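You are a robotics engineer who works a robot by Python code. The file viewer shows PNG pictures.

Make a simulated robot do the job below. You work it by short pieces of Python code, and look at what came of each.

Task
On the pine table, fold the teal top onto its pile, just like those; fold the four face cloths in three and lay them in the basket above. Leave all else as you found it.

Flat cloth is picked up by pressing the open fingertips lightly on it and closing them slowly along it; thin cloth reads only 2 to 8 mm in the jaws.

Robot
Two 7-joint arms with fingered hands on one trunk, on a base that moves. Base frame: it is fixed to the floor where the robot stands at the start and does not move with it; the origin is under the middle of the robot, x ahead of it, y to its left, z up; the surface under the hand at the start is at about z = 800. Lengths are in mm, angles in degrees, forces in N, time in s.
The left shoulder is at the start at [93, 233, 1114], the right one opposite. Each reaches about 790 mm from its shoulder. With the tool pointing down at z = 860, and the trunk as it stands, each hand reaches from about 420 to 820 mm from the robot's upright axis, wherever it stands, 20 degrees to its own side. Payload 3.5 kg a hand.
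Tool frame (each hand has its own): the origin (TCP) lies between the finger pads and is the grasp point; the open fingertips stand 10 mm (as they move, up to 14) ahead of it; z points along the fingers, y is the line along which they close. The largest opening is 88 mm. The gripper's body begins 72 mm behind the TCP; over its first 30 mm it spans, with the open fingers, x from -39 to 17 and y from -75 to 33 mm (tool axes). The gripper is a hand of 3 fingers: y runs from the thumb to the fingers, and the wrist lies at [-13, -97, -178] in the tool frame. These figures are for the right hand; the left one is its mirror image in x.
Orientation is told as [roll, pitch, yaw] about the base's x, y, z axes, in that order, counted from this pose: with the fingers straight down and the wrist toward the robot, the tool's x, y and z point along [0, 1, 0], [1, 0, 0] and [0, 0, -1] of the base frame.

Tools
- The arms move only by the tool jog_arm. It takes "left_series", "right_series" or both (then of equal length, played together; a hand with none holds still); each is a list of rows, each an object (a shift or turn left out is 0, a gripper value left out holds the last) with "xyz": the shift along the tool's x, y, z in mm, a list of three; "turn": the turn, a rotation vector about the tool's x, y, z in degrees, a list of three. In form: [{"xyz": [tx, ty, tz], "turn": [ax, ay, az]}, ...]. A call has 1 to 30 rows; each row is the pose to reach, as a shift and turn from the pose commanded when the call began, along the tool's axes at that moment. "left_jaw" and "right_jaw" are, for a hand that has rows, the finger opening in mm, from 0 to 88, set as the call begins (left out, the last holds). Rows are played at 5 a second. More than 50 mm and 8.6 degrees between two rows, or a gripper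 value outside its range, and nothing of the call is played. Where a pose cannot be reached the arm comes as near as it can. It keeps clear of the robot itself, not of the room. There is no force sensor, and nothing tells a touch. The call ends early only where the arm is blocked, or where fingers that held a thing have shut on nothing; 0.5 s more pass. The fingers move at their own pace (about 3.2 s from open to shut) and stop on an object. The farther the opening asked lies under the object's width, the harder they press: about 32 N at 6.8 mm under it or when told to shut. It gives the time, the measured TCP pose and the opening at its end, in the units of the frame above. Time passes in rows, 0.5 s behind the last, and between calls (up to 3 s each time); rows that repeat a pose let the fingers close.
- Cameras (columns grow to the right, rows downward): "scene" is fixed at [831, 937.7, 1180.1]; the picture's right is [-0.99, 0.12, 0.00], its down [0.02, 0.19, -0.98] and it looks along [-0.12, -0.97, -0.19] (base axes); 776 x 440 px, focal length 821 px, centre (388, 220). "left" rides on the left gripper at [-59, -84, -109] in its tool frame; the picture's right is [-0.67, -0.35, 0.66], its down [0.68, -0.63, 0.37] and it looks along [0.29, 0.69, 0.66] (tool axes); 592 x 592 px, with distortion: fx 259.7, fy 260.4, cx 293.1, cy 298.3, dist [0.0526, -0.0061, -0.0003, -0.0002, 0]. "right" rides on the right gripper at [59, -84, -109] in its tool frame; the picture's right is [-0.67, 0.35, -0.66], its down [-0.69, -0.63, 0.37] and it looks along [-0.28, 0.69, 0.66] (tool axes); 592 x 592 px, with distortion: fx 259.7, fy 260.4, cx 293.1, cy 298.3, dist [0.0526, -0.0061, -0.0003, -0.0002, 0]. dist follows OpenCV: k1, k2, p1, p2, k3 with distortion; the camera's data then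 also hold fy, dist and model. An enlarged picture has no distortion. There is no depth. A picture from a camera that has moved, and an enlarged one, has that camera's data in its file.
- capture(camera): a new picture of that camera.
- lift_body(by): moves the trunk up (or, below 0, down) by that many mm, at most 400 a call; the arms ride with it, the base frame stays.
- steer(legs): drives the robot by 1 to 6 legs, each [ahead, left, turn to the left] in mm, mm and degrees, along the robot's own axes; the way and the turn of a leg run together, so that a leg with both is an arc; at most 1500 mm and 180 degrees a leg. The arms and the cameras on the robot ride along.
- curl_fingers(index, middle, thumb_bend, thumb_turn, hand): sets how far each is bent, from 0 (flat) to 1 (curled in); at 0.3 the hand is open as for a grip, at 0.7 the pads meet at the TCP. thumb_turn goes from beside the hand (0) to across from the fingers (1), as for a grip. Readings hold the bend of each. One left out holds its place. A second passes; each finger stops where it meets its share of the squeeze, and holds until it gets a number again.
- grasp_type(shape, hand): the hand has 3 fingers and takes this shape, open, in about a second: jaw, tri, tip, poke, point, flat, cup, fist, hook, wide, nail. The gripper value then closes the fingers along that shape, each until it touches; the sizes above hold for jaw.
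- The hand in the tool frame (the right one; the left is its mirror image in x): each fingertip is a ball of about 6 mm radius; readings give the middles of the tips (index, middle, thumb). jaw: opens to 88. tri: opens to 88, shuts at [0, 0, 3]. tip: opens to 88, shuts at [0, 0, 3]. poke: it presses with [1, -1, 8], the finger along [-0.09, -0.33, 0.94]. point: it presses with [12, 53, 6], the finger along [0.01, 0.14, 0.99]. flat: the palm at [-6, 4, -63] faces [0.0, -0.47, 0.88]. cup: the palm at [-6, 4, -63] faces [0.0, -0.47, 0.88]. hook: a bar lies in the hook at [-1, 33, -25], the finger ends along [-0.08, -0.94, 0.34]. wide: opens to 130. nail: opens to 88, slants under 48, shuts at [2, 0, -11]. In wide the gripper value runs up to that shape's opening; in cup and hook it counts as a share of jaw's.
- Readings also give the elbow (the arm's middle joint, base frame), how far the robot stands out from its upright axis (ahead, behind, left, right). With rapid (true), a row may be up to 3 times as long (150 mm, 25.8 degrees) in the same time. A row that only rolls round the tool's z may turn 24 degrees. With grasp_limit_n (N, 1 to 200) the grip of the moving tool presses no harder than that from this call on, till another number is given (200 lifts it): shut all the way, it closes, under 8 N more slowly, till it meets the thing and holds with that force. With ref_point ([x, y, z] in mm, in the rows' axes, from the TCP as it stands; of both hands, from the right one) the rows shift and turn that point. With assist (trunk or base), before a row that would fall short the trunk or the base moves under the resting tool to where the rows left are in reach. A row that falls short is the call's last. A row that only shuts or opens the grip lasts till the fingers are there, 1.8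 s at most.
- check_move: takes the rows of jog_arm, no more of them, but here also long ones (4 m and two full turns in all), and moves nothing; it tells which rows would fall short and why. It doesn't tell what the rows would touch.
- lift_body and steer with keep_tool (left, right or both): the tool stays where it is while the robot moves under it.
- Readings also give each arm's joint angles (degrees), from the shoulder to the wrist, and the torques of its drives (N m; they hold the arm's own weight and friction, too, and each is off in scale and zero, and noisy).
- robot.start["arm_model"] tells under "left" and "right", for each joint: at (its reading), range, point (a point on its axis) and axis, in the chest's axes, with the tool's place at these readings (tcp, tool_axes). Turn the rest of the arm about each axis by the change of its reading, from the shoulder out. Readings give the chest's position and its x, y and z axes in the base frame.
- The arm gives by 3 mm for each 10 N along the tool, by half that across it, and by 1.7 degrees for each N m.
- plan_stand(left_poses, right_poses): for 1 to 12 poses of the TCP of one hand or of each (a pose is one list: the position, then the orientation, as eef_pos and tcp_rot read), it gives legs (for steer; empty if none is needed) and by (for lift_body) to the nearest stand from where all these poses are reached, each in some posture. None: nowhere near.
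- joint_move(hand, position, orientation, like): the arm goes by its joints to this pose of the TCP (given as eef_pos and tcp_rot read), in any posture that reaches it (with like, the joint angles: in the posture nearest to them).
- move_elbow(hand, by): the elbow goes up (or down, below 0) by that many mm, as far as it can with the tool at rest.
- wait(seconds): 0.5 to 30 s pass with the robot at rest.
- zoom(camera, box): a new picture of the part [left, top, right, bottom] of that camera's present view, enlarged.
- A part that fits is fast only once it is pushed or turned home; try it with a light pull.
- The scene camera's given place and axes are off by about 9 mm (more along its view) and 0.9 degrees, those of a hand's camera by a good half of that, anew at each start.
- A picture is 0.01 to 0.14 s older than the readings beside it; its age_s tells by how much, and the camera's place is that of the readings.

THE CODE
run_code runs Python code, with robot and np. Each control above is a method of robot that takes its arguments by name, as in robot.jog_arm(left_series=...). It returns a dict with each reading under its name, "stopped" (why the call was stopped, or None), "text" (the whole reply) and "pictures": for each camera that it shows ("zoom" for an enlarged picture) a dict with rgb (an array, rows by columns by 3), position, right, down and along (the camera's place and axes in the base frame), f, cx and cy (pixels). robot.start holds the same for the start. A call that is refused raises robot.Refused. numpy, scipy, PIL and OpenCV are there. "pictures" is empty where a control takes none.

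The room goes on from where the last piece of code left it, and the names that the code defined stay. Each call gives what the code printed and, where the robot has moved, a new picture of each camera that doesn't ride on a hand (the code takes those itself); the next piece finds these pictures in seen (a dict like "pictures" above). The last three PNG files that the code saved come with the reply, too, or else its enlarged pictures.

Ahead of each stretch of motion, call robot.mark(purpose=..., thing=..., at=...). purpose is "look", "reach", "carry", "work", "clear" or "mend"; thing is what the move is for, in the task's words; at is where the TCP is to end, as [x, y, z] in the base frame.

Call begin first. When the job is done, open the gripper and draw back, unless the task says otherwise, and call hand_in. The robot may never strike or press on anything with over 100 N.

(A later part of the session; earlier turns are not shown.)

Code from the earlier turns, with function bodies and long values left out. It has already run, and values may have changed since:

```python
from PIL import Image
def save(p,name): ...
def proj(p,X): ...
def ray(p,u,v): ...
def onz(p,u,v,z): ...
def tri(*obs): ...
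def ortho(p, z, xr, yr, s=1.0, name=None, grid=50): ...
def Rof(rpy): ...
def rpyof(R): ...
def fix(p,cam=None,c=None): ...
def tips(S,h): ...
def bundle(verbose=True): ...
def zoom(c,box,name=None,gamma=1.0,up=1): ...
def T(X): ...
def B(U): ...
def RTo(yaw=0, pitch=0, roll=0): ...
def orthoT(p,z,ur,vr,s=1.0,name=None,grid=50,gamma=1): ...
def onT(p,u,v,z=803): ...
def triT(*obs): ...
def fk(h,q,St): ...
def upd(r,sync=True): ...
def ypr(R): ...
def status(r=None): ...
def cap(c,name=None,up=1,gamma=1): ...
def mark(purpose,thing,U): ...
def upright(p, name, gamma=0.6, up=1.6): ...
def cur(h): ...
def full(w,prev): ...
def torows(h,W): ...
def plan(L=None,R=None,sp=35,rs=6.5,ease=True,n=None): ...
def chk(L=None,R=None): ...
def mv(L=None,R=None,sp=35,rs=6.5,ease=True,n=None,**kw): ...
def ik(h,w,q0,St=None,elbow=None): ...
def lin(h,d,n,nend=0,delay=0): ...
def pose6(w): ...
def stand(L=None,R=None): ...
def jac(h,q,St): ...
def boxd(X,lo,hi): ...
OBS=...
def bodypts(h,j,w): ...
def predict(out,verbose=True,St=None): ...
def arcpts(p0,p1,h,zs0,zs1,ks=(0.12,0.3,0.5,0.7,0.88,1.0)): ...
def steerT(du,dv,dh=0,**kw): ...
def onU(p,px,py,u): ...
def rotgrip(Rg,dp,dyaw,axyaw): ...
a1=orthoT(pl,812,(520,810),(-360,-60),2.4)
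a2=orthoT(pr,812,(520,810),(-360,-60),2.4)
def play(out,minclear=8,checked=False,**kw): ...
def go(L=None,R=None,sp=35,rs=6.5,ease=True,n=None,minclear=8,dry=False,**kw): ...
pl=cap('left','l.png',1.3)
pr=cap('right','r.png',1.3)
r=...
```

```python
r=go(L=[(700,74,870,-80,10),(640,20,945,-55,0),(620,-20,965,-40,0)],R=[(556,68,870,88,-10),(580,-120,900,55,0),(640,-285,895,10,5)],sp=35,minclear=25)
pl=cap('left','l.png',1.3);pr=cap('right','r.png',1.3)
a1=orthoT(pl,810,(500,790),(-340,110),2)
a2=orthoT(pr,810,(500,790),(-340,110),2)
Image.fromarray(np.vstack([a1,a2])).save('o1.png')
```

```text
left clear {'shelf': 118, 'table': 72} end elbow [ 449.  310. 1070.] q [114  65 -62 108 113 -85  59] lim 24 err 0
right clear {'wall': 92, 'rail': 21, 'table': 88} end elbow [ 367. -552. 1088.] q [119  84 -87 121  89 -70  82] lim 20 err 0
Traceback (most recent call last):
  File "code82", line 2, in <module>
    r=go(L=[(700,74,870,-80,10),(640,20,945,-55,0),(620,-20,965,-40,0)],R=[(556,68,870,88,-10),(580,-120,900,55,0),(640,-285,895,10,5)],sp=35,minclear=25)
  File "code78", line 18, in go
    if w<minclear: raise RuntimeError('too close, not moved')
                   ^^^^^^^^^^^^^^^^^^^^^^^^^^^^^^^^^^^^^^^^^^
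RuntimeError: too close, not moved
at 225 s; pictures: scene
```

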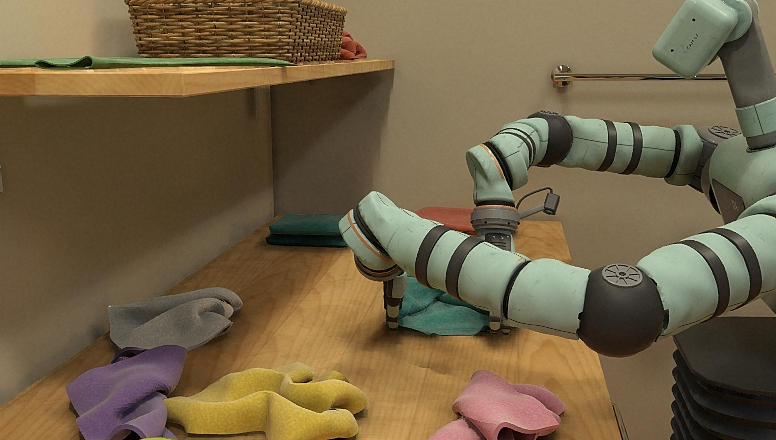

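```python
r=go(L=[(700,74,870,-80,10),(640,20,945,-55,0),(620,-20,965,-40,0)],R=[(556,68,870,88,-10),(600,-110,895,52,0),(700,-262,880,2,5)],sp=35,minclear=25)
pl=cap('left','l.png',1.3);pr=cap('right','r.png',1.3)
a1=orthoT(pl,810,(500,790),(-340,110),2)
a2=orthoT(pr,810,(500,790),(-340,110),2)
Image.fromarray(np.vstack([a1,a2])).save('o1.png')
```

```text
left clear {'shelf': 118, 'table': 72} end elbow [ 449.  310. 1070.] q [114  65 -62 108 113 -85  59] lim 24 err 0
right clear {'rail': 58, 'table': 89} end elbow [ 418. -507. 1086.] q [120  72 -91 108  86 -72  90] lim 29 err 0
t 229.0 stopped None base [ 58.4 -87.1] -0.6 chest [141.8 -87.3 988.1] bow 21.0 travel [-83.0, 372.0] out [690.0, 260.0, 470.0, 490.0]
  left [619.  -18.8 964.1] [-39.9  -0.   -0.5] w 32.2 elbow [ 443.9  311.3 1069. ] q [113  65 -60 109 113 -86  60]
  right [ 700.4 -262.2  881. ] [1.9 5.1 0.2] w 33.9 elbow [ 414.  -509.3 1088. ] q [120  72 -91 108  86 -73  91]
at 229 s; pictures: scene, l.png, r.png, o1.png
```

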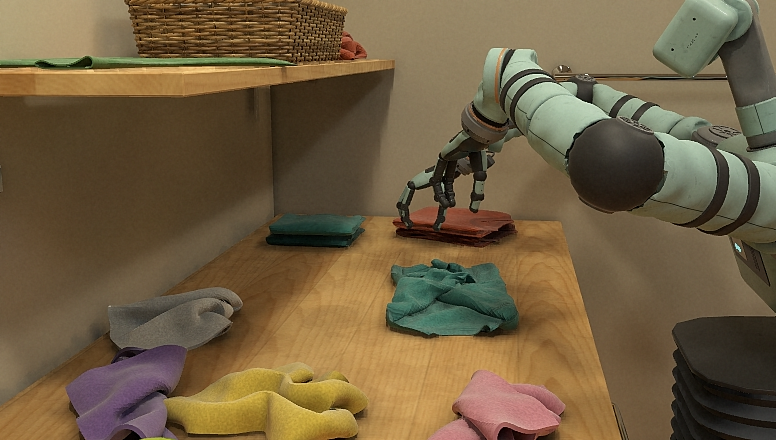

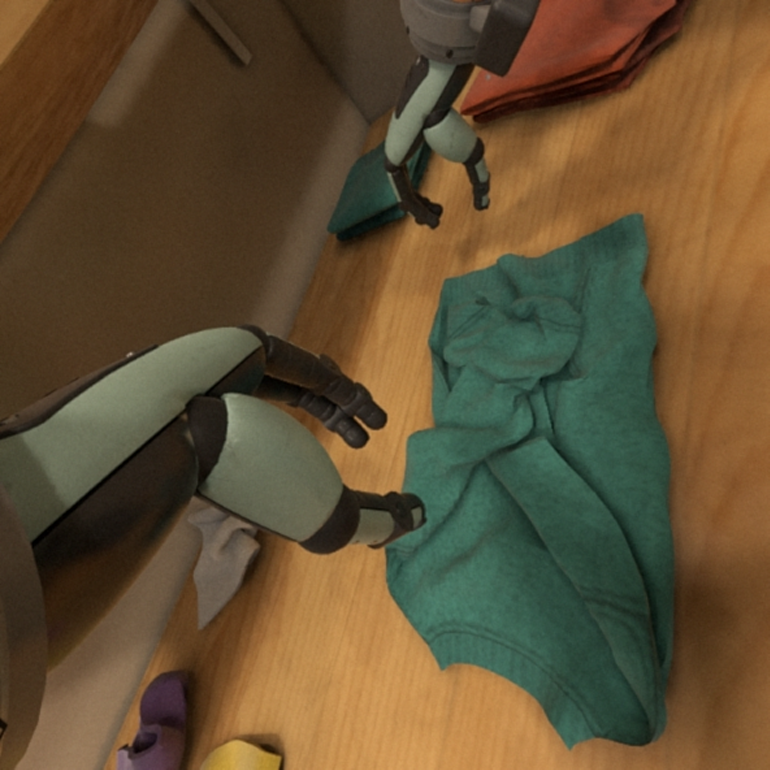

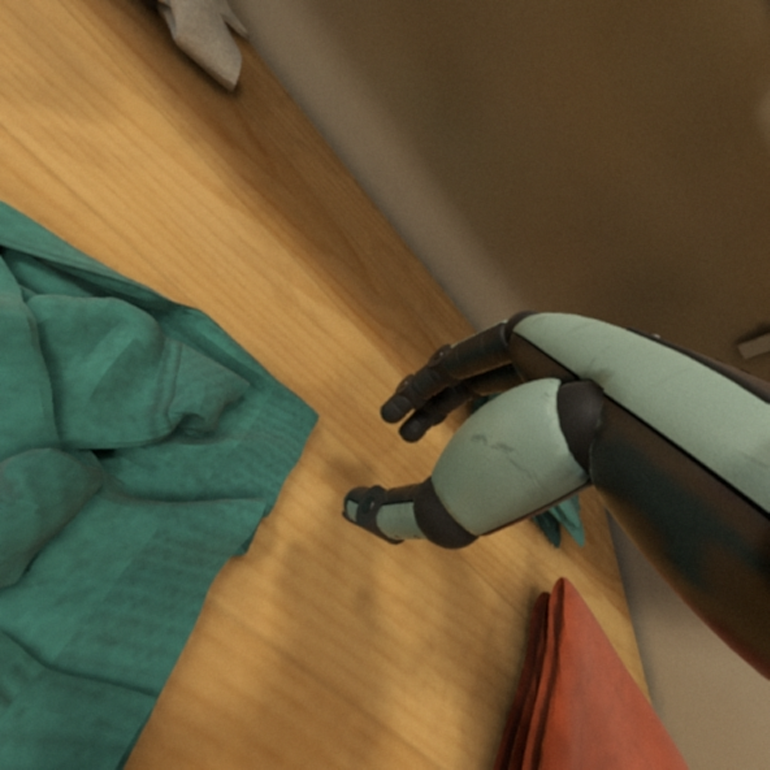

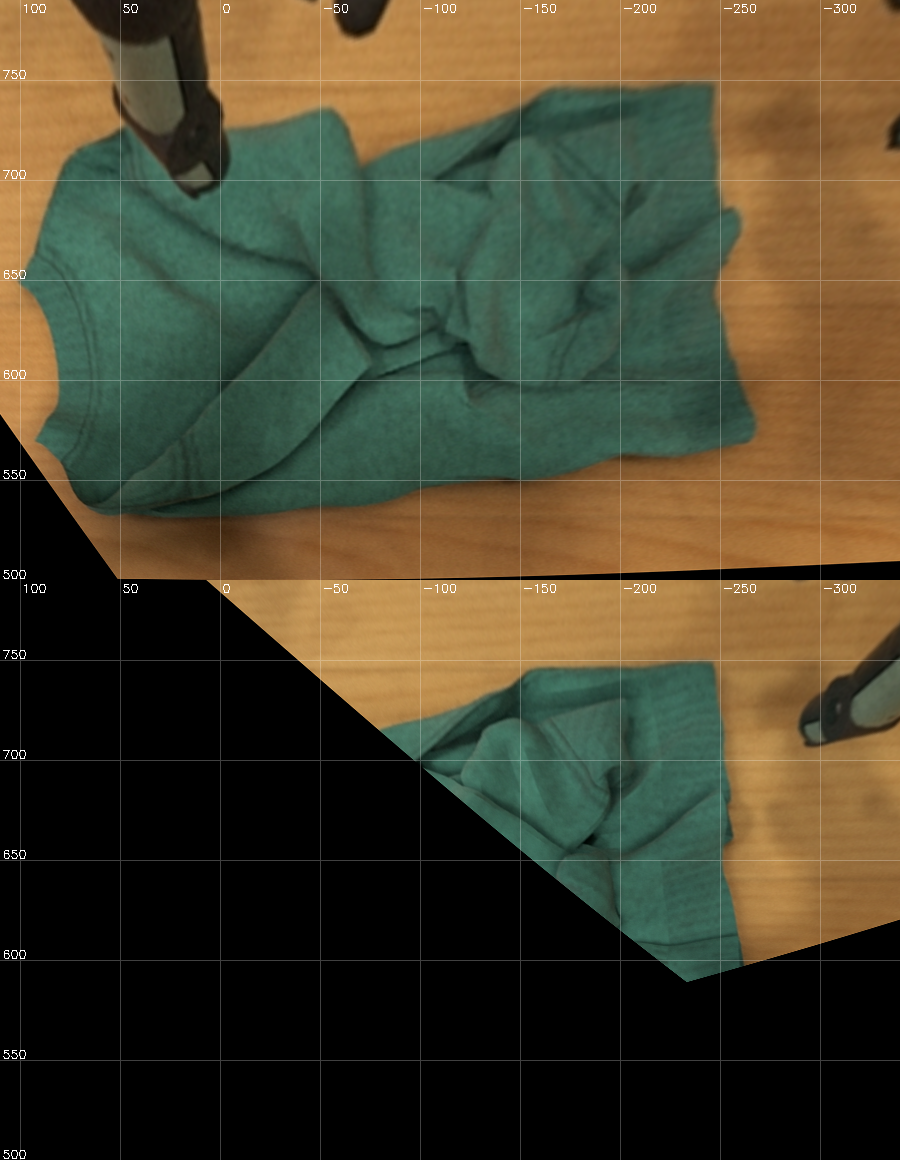

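```python
z1=zoom('left',[320,170,520,370],'z1.png',0.7,1.8)
z2=zoom('right',[0,160,260,480],'z2.png',0.7,1.7)
z3=zoom('scene',[378,250,528,342],'z3.png',0.7,1.6)
```

```text
at 229 s; pictures: z1.png, z2.png, z3.png
```

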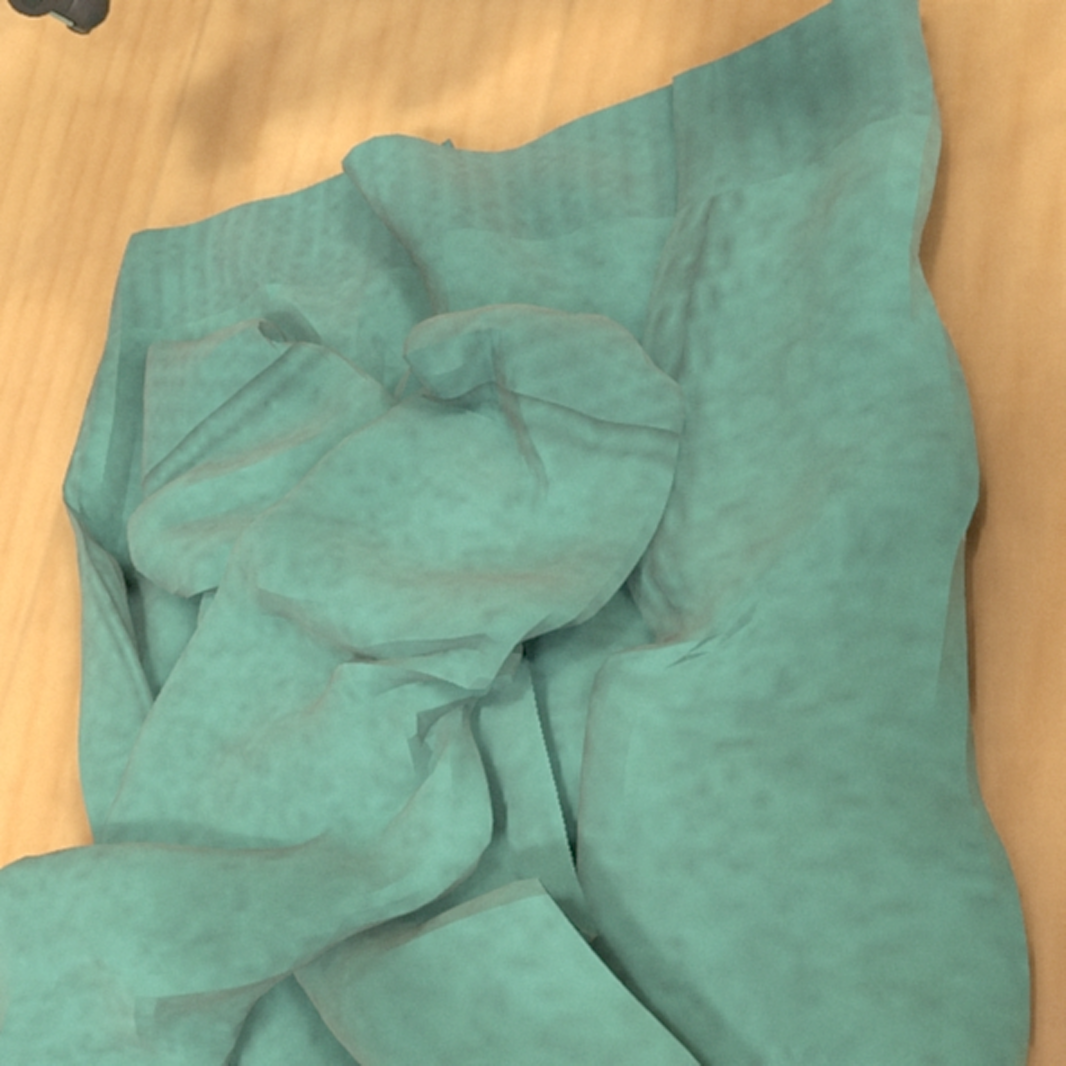

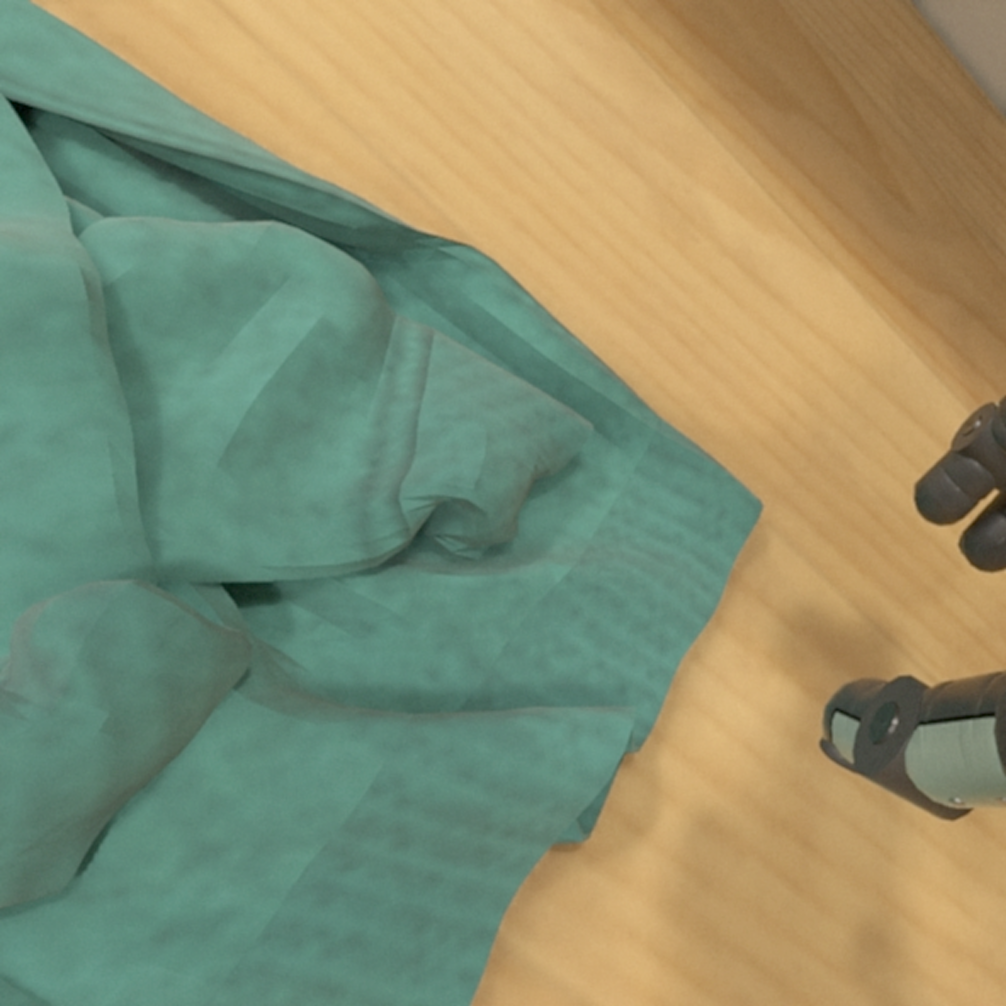

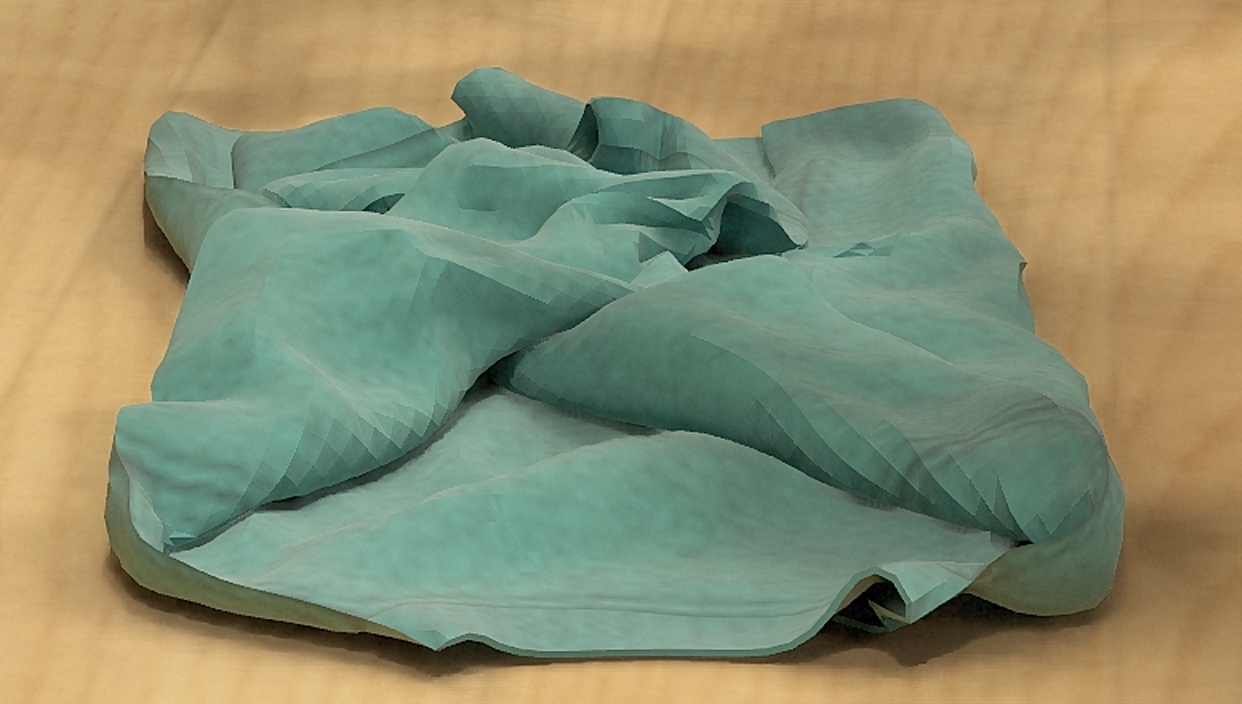

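```python
print('far cuff tip',triT((z1,405/1.8,355/1.8),(z2,250/1.7,650/1.7)),'near cuff corner',triT((z1,148/1.8,347/1.8),(z2,592/1.7,428/1.7)),triT((z1,262/1.8,322/1.8),(z2,480/1.7,555/1.7)),'hem',triT((z1,132/1.8,235/1.8),(z2,762/1.7,503/1.7)))
print(onT(z1,560/1.8,320/1.8,820),onT(z1,680/1.8,410/1.8,815),onT(z1,540/1.8,400/1.8,824))
mark('mend','teal top: far cuff',[625,-165,860])
r=steerT(80,-10,0.5)
r=go(L=[(650,-110,915,-70,0),(626,-160,865,-88,0)],R=[(790,-285,885,15,5),(790,-300,885,28,5)],sp=30,minclear=20)
pl=cap('left','l.png',1.3)
orthoT(pl,820,(560,760),(-280,-80),4,'o1.png');
```

```text
far cuff tip (array([ 654. , -191.7,  813.1]), [1.4, 1.4]) near cuff corner (array([ 726.2, -202.7,  815.4]), [0.1, 0.1]) (array([ 690.7, -205.3,  814.6]), [2.9, 2.9]) hem (array([ 748.2, -245.9,  810.2]), [0.9, 0.9])
[ 619.8 -190.6  820. ] [ 596.  -169.8  815. ] [ 618.9 -169.4  824. ]
t 230.7 stopped None base [141.3 -95.2] -0.2 chest [221.6 -96.6 988.2] bow 21.0 travel [-83.0, 372.0] out [690.0, 240.0, 470.0, 490.0]
  left [697.7 -23.5 964.9] [-39.3   0.1  -0.5] w 32.2 elbow [ 520.2  305.1 1070. ] q [113  65 -60 109 113 -86  60]
  right [ 781.5 -266.2  881.8] [2.5 5.2 0.2] w 33.9 elbow [ 498.8 -516.3 1088. ] q [120  72 -91 108  86 -73  91]
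left clear {'table': 106} end elbow [576. 210. 976.] q [100  40 -58 103 115 -79  17] lim 34 err 0
right clear {'wall': 97, 'rail': 32, 'shelf': 102} end elbow [ 476. -548. 1068.] q [113  79 -85 100 102 -54  38] lim 36 err 0
t 233.8 stopped None base [141.2 -95.2] -0.2 chest [221.9 -97.1 988.1] bow 21.0 travel [-83.0, 372.0] out [700.0, 240.0, 370.0, 530.0]
  left [ 626.8 -159.6  864.2] [-88.1  -0.   -0.5] w 32.2 elbow [573.5 211.8 979. ] q [100  41 -58 104 115 -79  18]
  right [ 790.5 -298.8  883.6] [28.   5.2  0.2] w 33.9 elbow [ 473.5 -549.1 1067. ] q [112  79 -83 101 101 -54  40]
at 234 s; pictures: scene, l.png, o1.png
```

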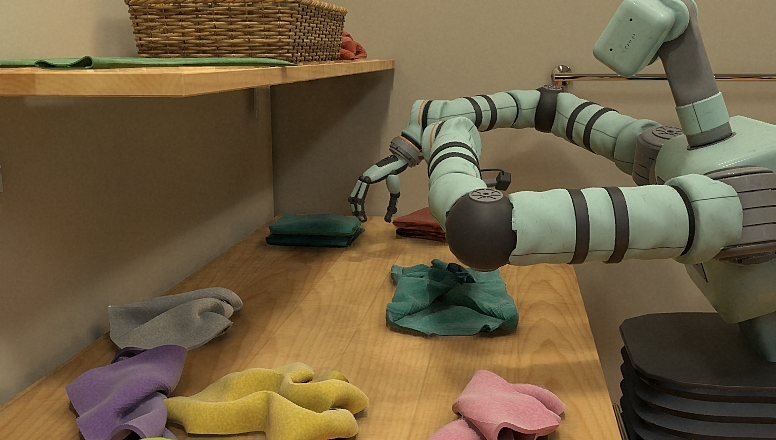

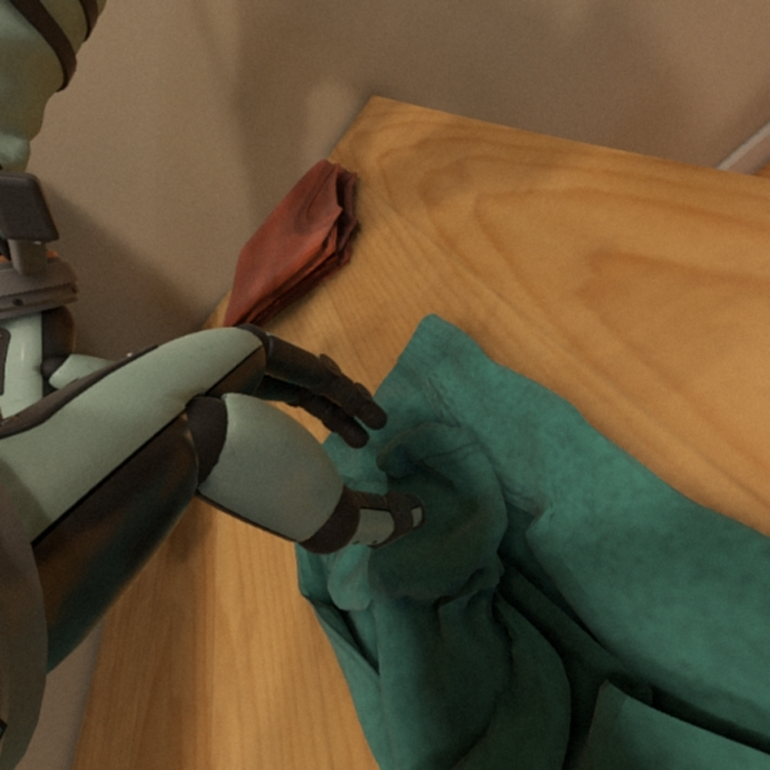

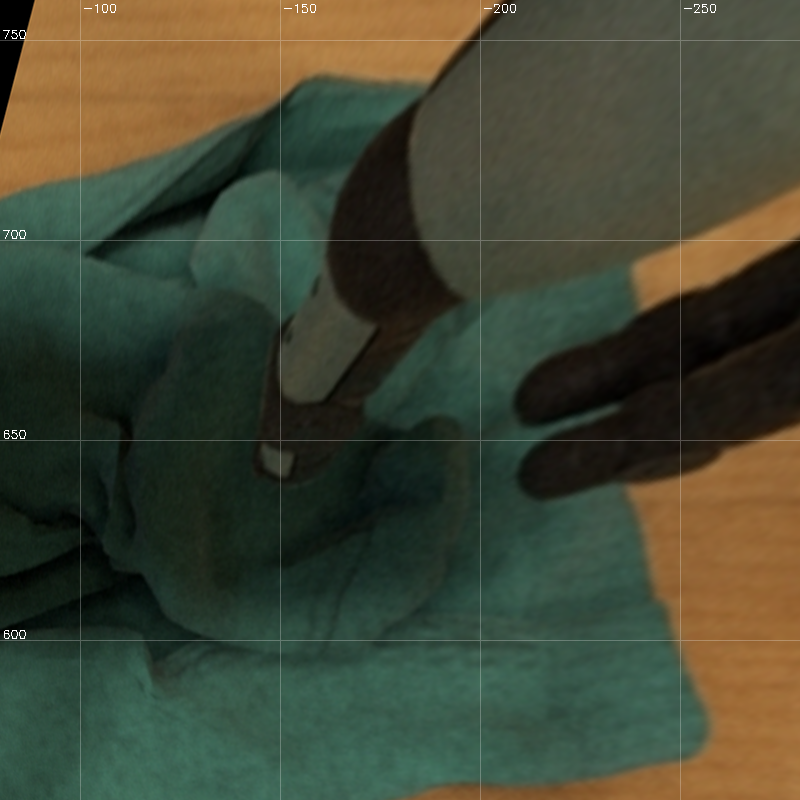

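```python
mark('mend','teal top: pinch far cuff',[626,-170,820])
go(L=[(626,-174,835,-90,0),(626,-174,819.5,-90,0)],sp=[16,8],quiet=True)
r=play({'left':lin('left',[0,5,0],6,4)},lj=0,lim=14);print(r['left_fingertips'])
r=go(L=[(640,-160,870,-84,0),(690,-120,935,-65,5)],sp=20)
pl=cap('left','l.png',1.3)
zs=zoom('scene',[330,180,550,345],'z1.png',0.8,1.4)
```

```text
left clear {'table': 64} end elbow [576. 198. 946.] q [ 96  37 -60 101 110 -76  13] lim 41 err 0
t 238.9 stopped None base [141.2 -95.2] -0.2 chest [222.  -97.3 988.1] bow 21.0 travel [-83.0, 372.0] out [700.0, 240.0, 360.0, 530.0]
  left [ 626.5 -168.2  819. ] [-89.9  -0.1  -0.6] w 0.0 elbow [572.5 204.2 949. ] q [ 96  38 -60 103 110 -76  14]
  right [ 790.5 -299.   883.6] [28.   5.2  0.2] w 33.9 elbow [ 473.5 -549.1 1067. ] q [112  79 -83 101 101 -54  40]
[[-4.6, 3.2, 3.5], [8.4, 3.1, 3.7], [1.4, -8.4, 3.5]]
left clear {'table': 78} end elbow [ 563.  246. 1019.] q [106  50 -56 101 111 -77  34] lim 42 err 0
t 241.1 stopped None base [141.2 -95.2] -0.2 chest [222.1 -97.1 988.1] bow 21.0 travel [-83.0, 372.0] out [700.0, 240.0, 410.0, 530.0]
  left [ 690.5 -119.5  934.7] [-65.3   4.9  -0.6] w 0.0 elbow [ 560.7  247.7 1022. ] q [106  50 -56 102 112 -77  34]
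  right [ 790.6 -298.9  883.5] [28.   5.2  0.2] w 33.9 elbow [ 473.5 -549.1 1067. ] q [112  79 -83 101 101 -54  40]
at 241 s; pictures: scene, l.png, z1.png
```

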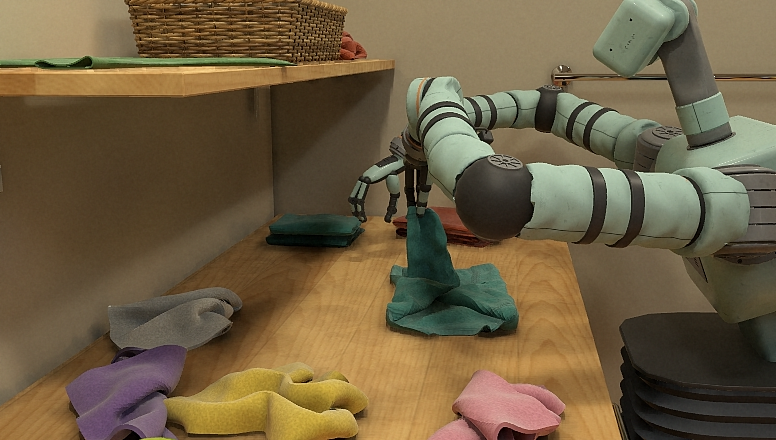

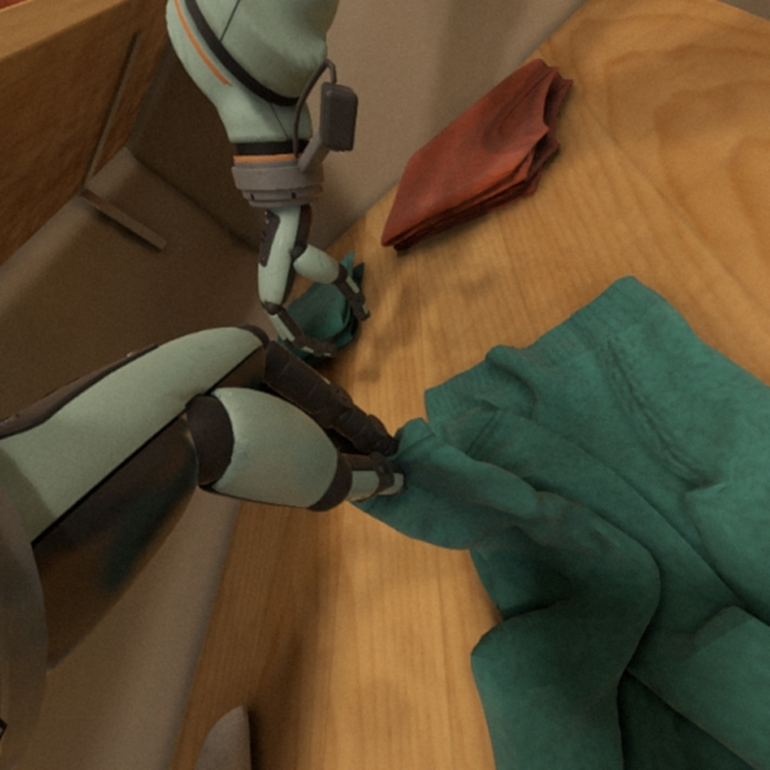

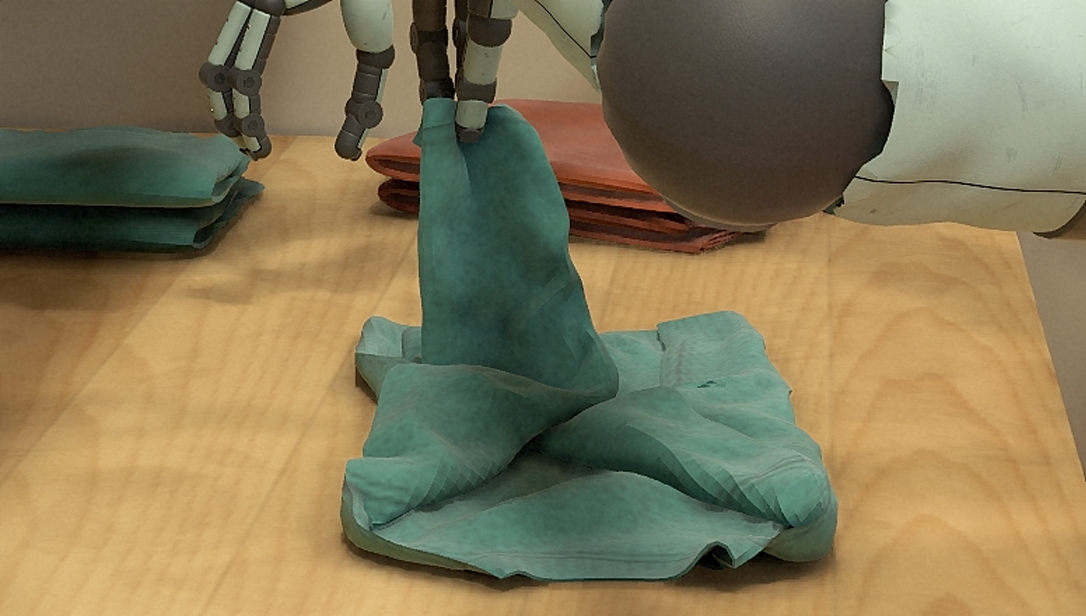

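```python
mark('mend','teal top: open the far side',[978,-105,822])
r=go(L=[(790,-95,960,-45,22),(900,-98,905,-30,33),(976,-105,826,-26,36)],sp=24,minclear=15)
pl=cap('left','l.png',1.3);pr=cap('right','r.png',1.3)
zs=zoom('scene',[230,220,530,345],'z1.png',0.8,1.6)
```

```text
left clear {'shelf': 81, 'back': 100, 'table': 43} end elbow [577. 144. 920.] q [ 94  25 -57  47  42 -24  42] lim 42 err 0
t 244.8 stopped None base [141.2 -95.2] -0.2 chest [222.4 -97.3 988.1] bow 21.0 travel [-83.0, 372.0] out [860.0, 240.0, 320.0, 530.0]
  left [ 978.2 -104.1  825.9] [-26.5  35.9  -0.2] w 0.0 elbow [574.6 146.8 919. ] q [ 94  26 -55  48  43 -26  40]
  right [ 790.5 -299.   883.7] [28.   5.2  0.2] w 33.9 elbow [ 473.8 -550.  1067. ] q [112  79 -83 101 101 -54  40]
at 245 s; pictures: scene, l.png, r.png, z1.png
```

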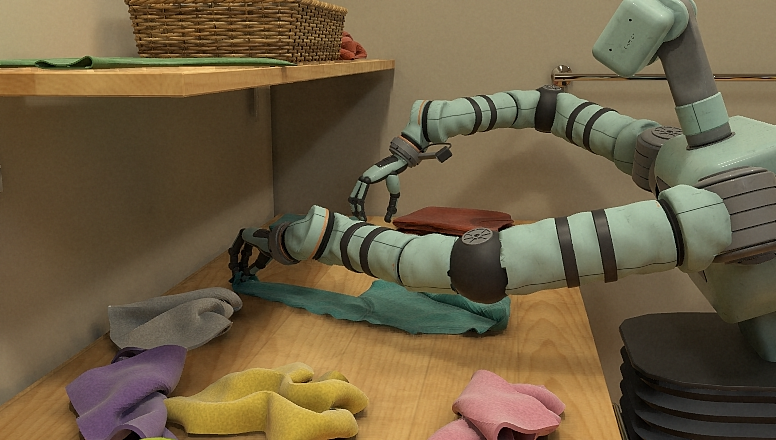

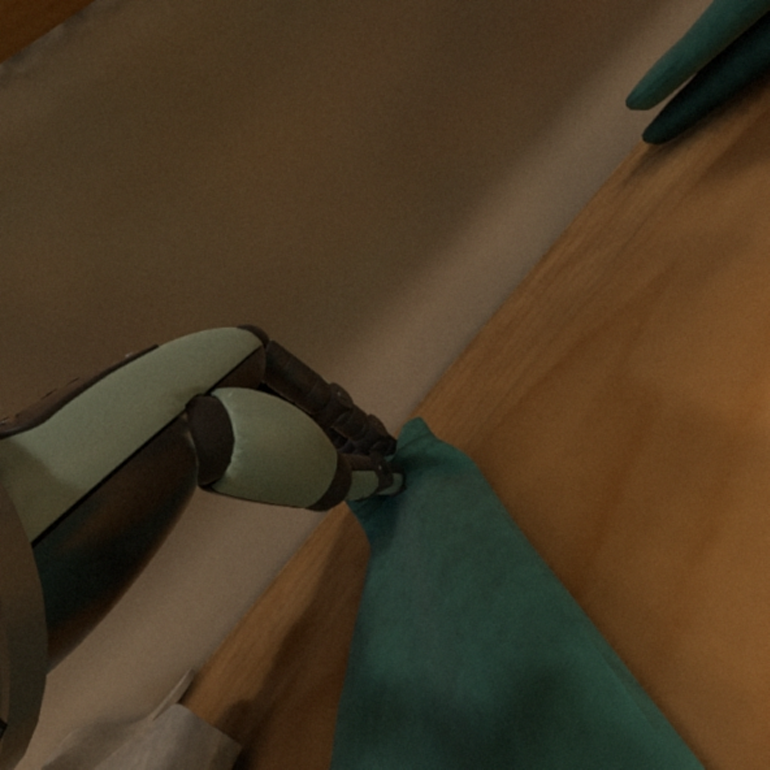

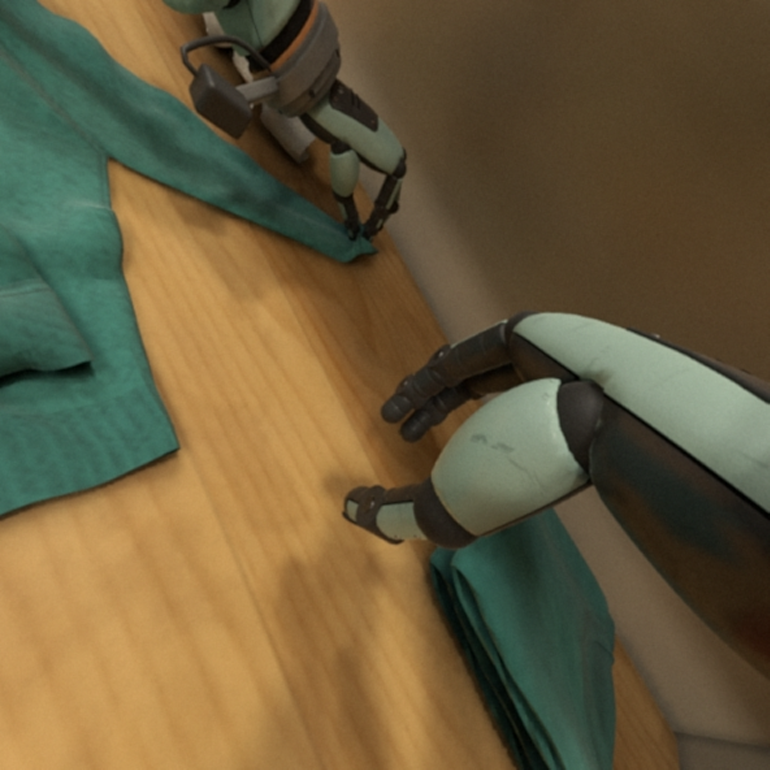

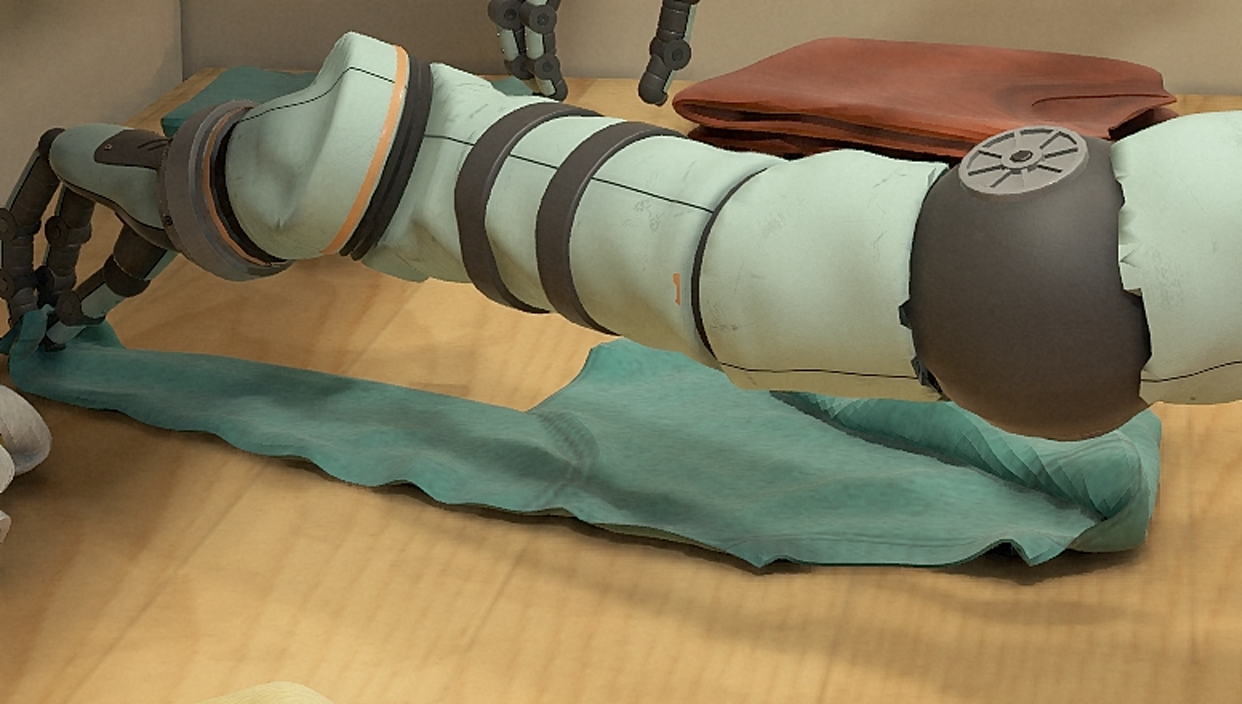

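```python
play({'left':lin('left',[4,-2,12],5)},lj=34,quiet=True)
mark('mend','teal top: far hem corner',[745,-235,860])
r=go(L=[(930,-85,885,-26,28),(760,0,940,-35,8),(660,20,960,-42,0)],R=[(780,-285,882,22,3),(755,-255,872,12,0),(745,-240,865,8,0)],sp=35,minclear=15)
pl=cap('left','l.png',1.3);pr=cap('right','r.png',1.3)
a1=orthoT(pl,808,(500,900),(-340,130),1.8)
a2=orthoT(pr,808,(620,820),(-340,130),1.8)
Image.fromarray(np.vstack([a1,a2])).save('o1.png')
```

```text
left clear {'shelf': 75, 'back': 108, 'table': 61} end elbow [ 495.  347. 1044.] q [102  73 -49 119 117 -89  58] lim 25 err 0
right clear {'wall': 98, 'rail': 34, 'shelf': 105, 'table': 109} end elbow [ 506. -511. 1087.] q [120  70 -91 112  91 -73  89] lim 31 err 0
t 250.5 stopped None base [141.2 -95.2] -0.2 chest [221.3 -96.3 989.2] bow 20.9 travel [-83.0, 372.0] out [660.0, 240.0, 510.0, 480.0]
  left [660.2  20.4 960.1] [-42.    0.1  -0.4] w 32.8 elbow [ 487.8  348.1 1052. ] q [104  74 -50 119 117 -88  57]
  right [ 745.4 -239.1  865.2] [ 8.1 -0.2  0.3] w 33.9 elbow [ 502.3 -510.1 1092. ] q [121  70 -92 112  91 -73  89]
at 251 s; pictures: scene, l.png, r.png, o1.png
```

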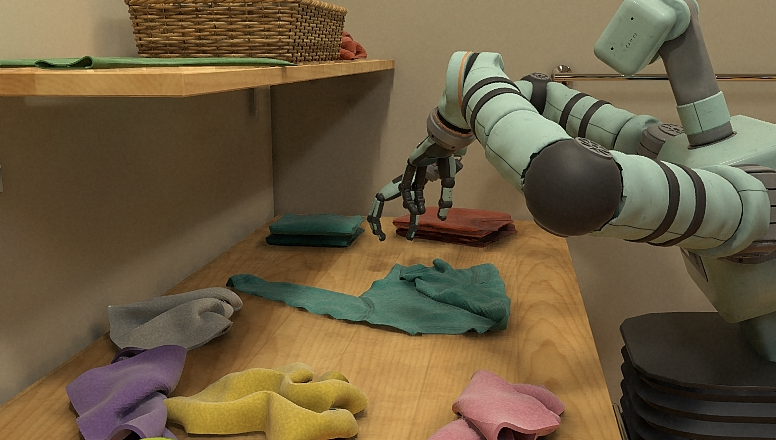

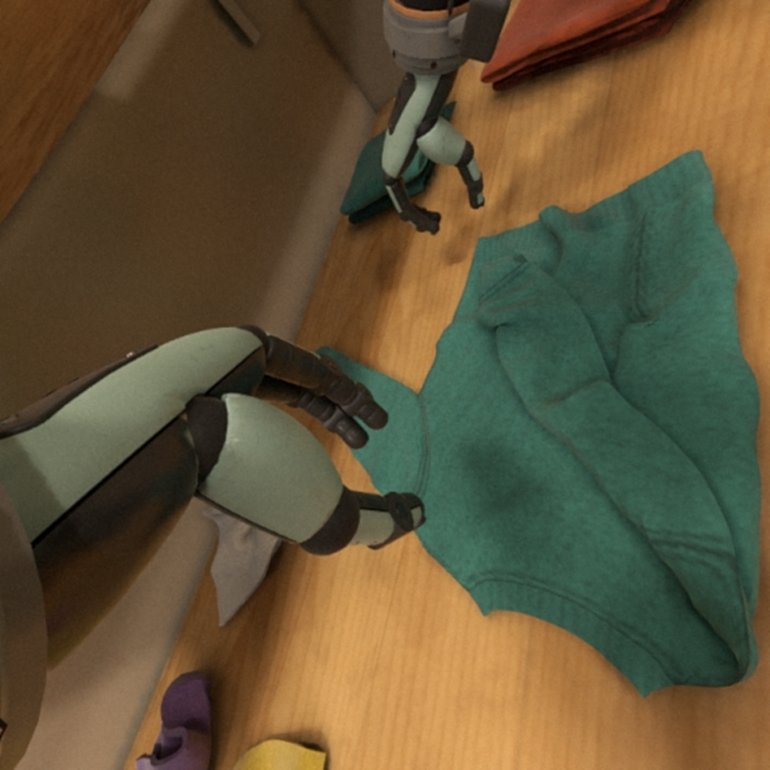

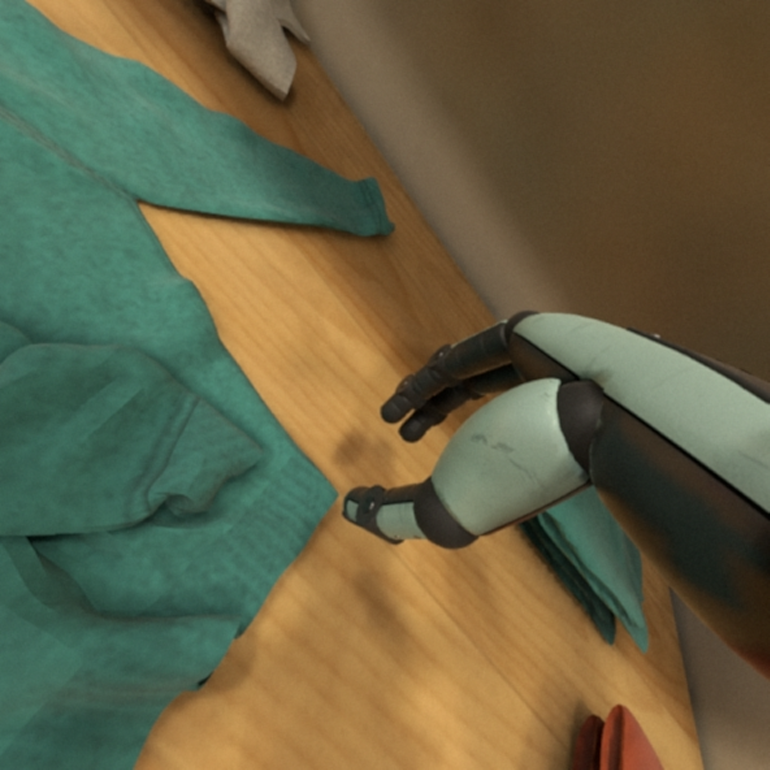

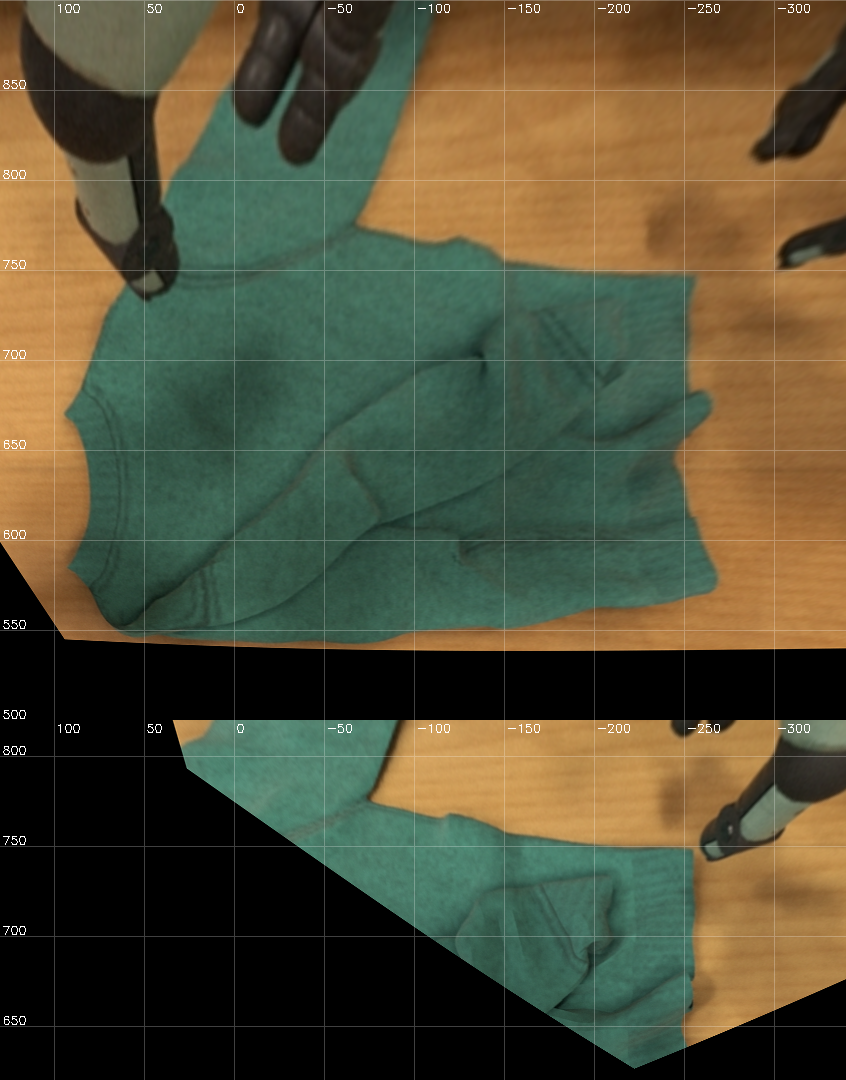

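```python
mark('mend','teal top: smooth the hem',[768,-260,810])
go(R=[(730,-236,835,4,0),(728,-236,810,4,0)],rj=12,sp=[12,9],quiet=True)
r=go(R=[(768,-258,809.5,4,0)],sp=8)
pl=cap('left','l.png',1.3);pr=cap('right','r.png',1.3)
orthoT(pl,808,(500,900),(-340,130),1.8,'o1.png');
```

```text
right clear {'rail': 69, 'table': 54} end elbow [ 515. -505. 1069.] q [116  68 -95 117  80 -73 103] lim 27 err 0
right clear {'rail': 79, 'table': 54} end elbow [ 515. -507. 1061.] q [114  68 -94 107  82 -68  92] lim 28 err 0
t 254.3 stopped None base [141.3 -95.2] -0.2 chest [221.1 -96.  989.2] bow 20.9 travel [-83.0, 372.0] out [670.0, 240.0, 510.0, 480.0]
  left [660.1  20.5 960.1] [-42.    0.2  -0.4] w 32.8 elbow [ 487.8  348.1 1052. ] q [104  74 -50 119 117 -88  57]
  right [ 768.1 -255.9  810.2] [ 4.1 -0.2  0.3] w 9.9 elbow [ 513.5 -509.2 1062. ] q [114  68 -93 108  82 -69  92]
at 254 s; pictures: scene, l.png, r.png, o1.png
```

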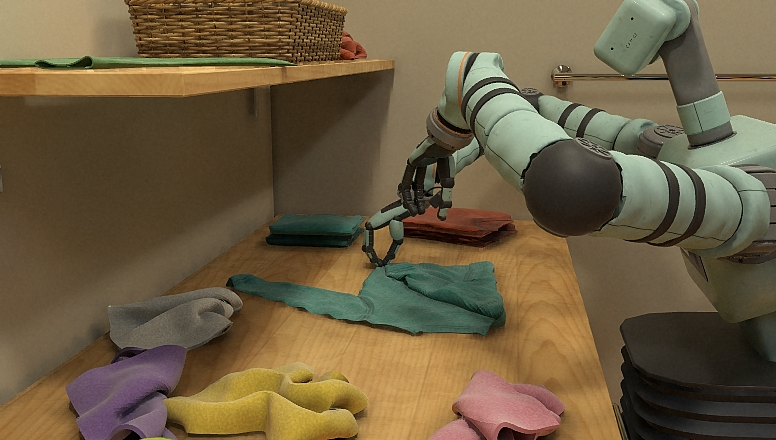

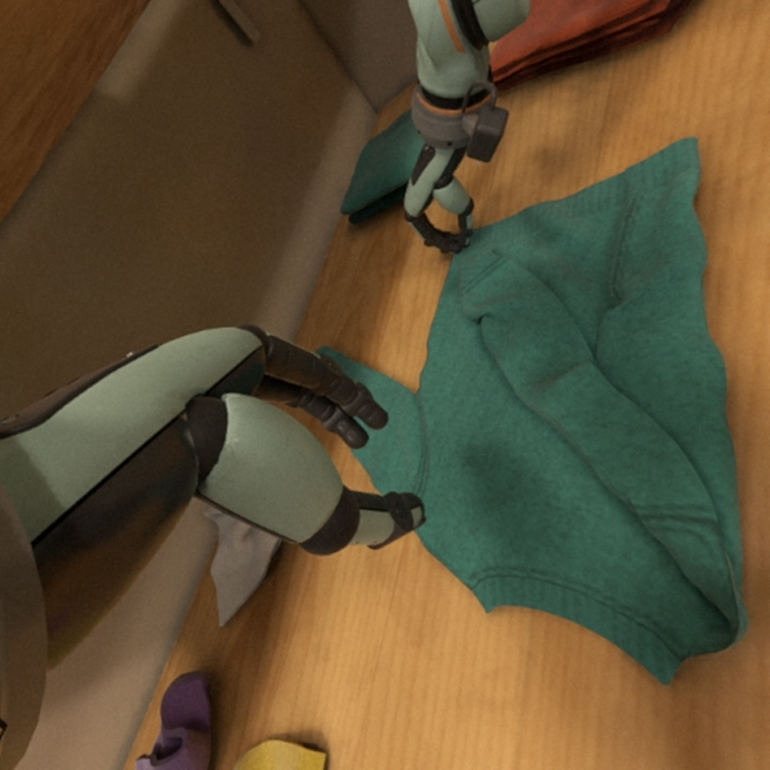

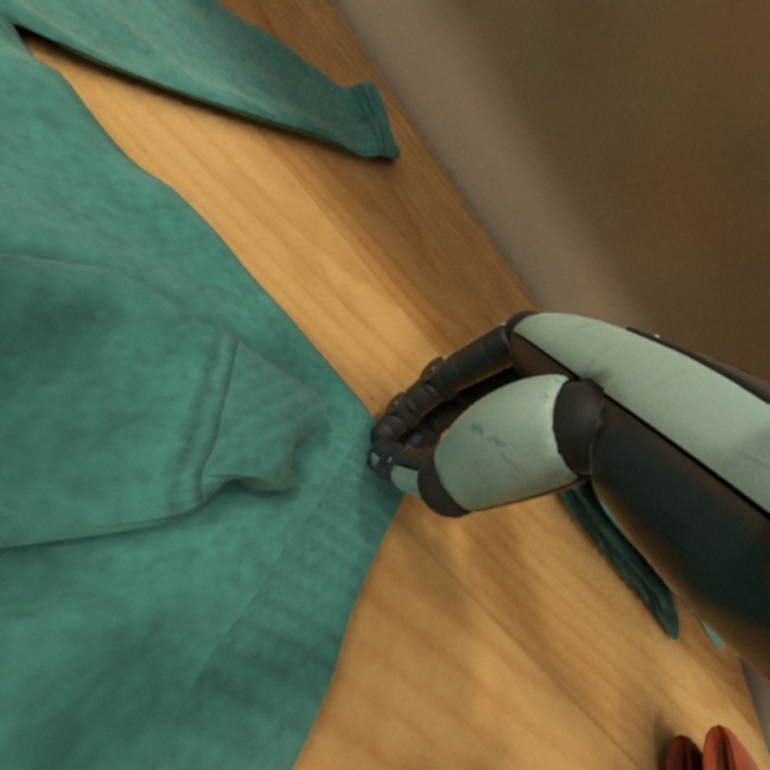

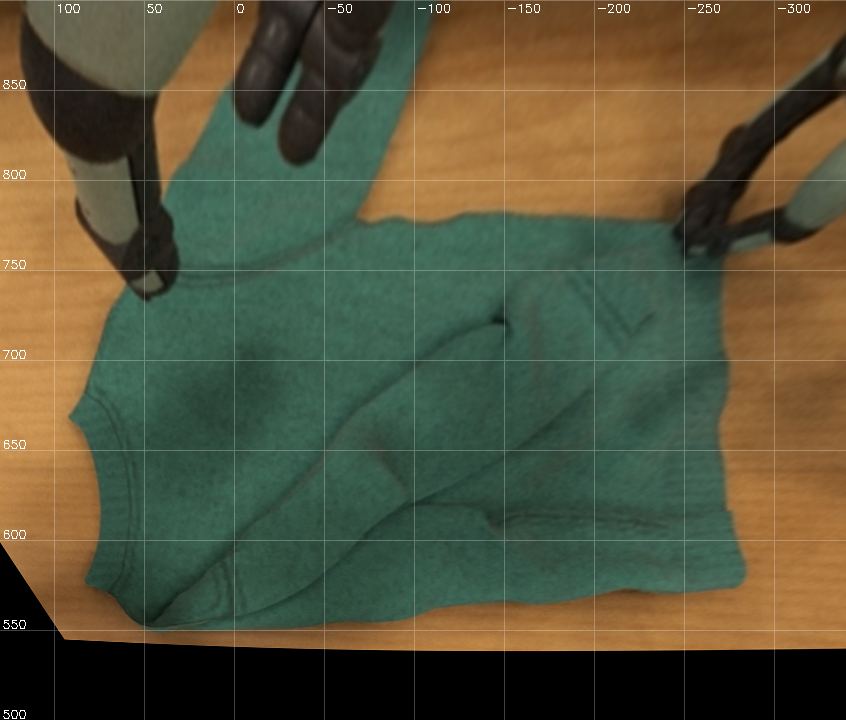

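```python
status()
print(OBS)
ps=cap('scene','s.png',2,1.0)
pl=cap('left','l.png',1,1.0)
pr=cap('right','r.png',1,1.0)
```

```text
t 254.3 stopped None base [141.3 -95.2] -0.2 chest [221.1 -96.  989.2] bow 20.9 travel [-83.0, 372.0] out [670.0, 240.0, 510.0, 480.0]
  left [660.1  20.5 960.1] [-42.    0.2  -0.4] w 32.8 elbow [ 487.8  348.1 1052. ] q [104  74 -50 119 117 -88  57]
  right [ 768.1 -255.9  810.2] [ 4.1 -0.2  0.3] w 9.9 elbow [ 513.5 -509.2 1062. ] q [114  68 -93 108  82 -69  92]
{'wall': ([-2000, -900, 0], [1200, -715, 2500]), 'rail': ([-300, -720, 1112], [465, -640, 1140]), 'shelf': ([820, -720, 1141], [1090, 485, 1160]), 'back': ([1085, -900, 0], [1300, 3000, 2500]), 'table': ([430, -720, 700], [1090, 492, 800])}
at 254 s; pictures: s.png, l.png, r.png
```

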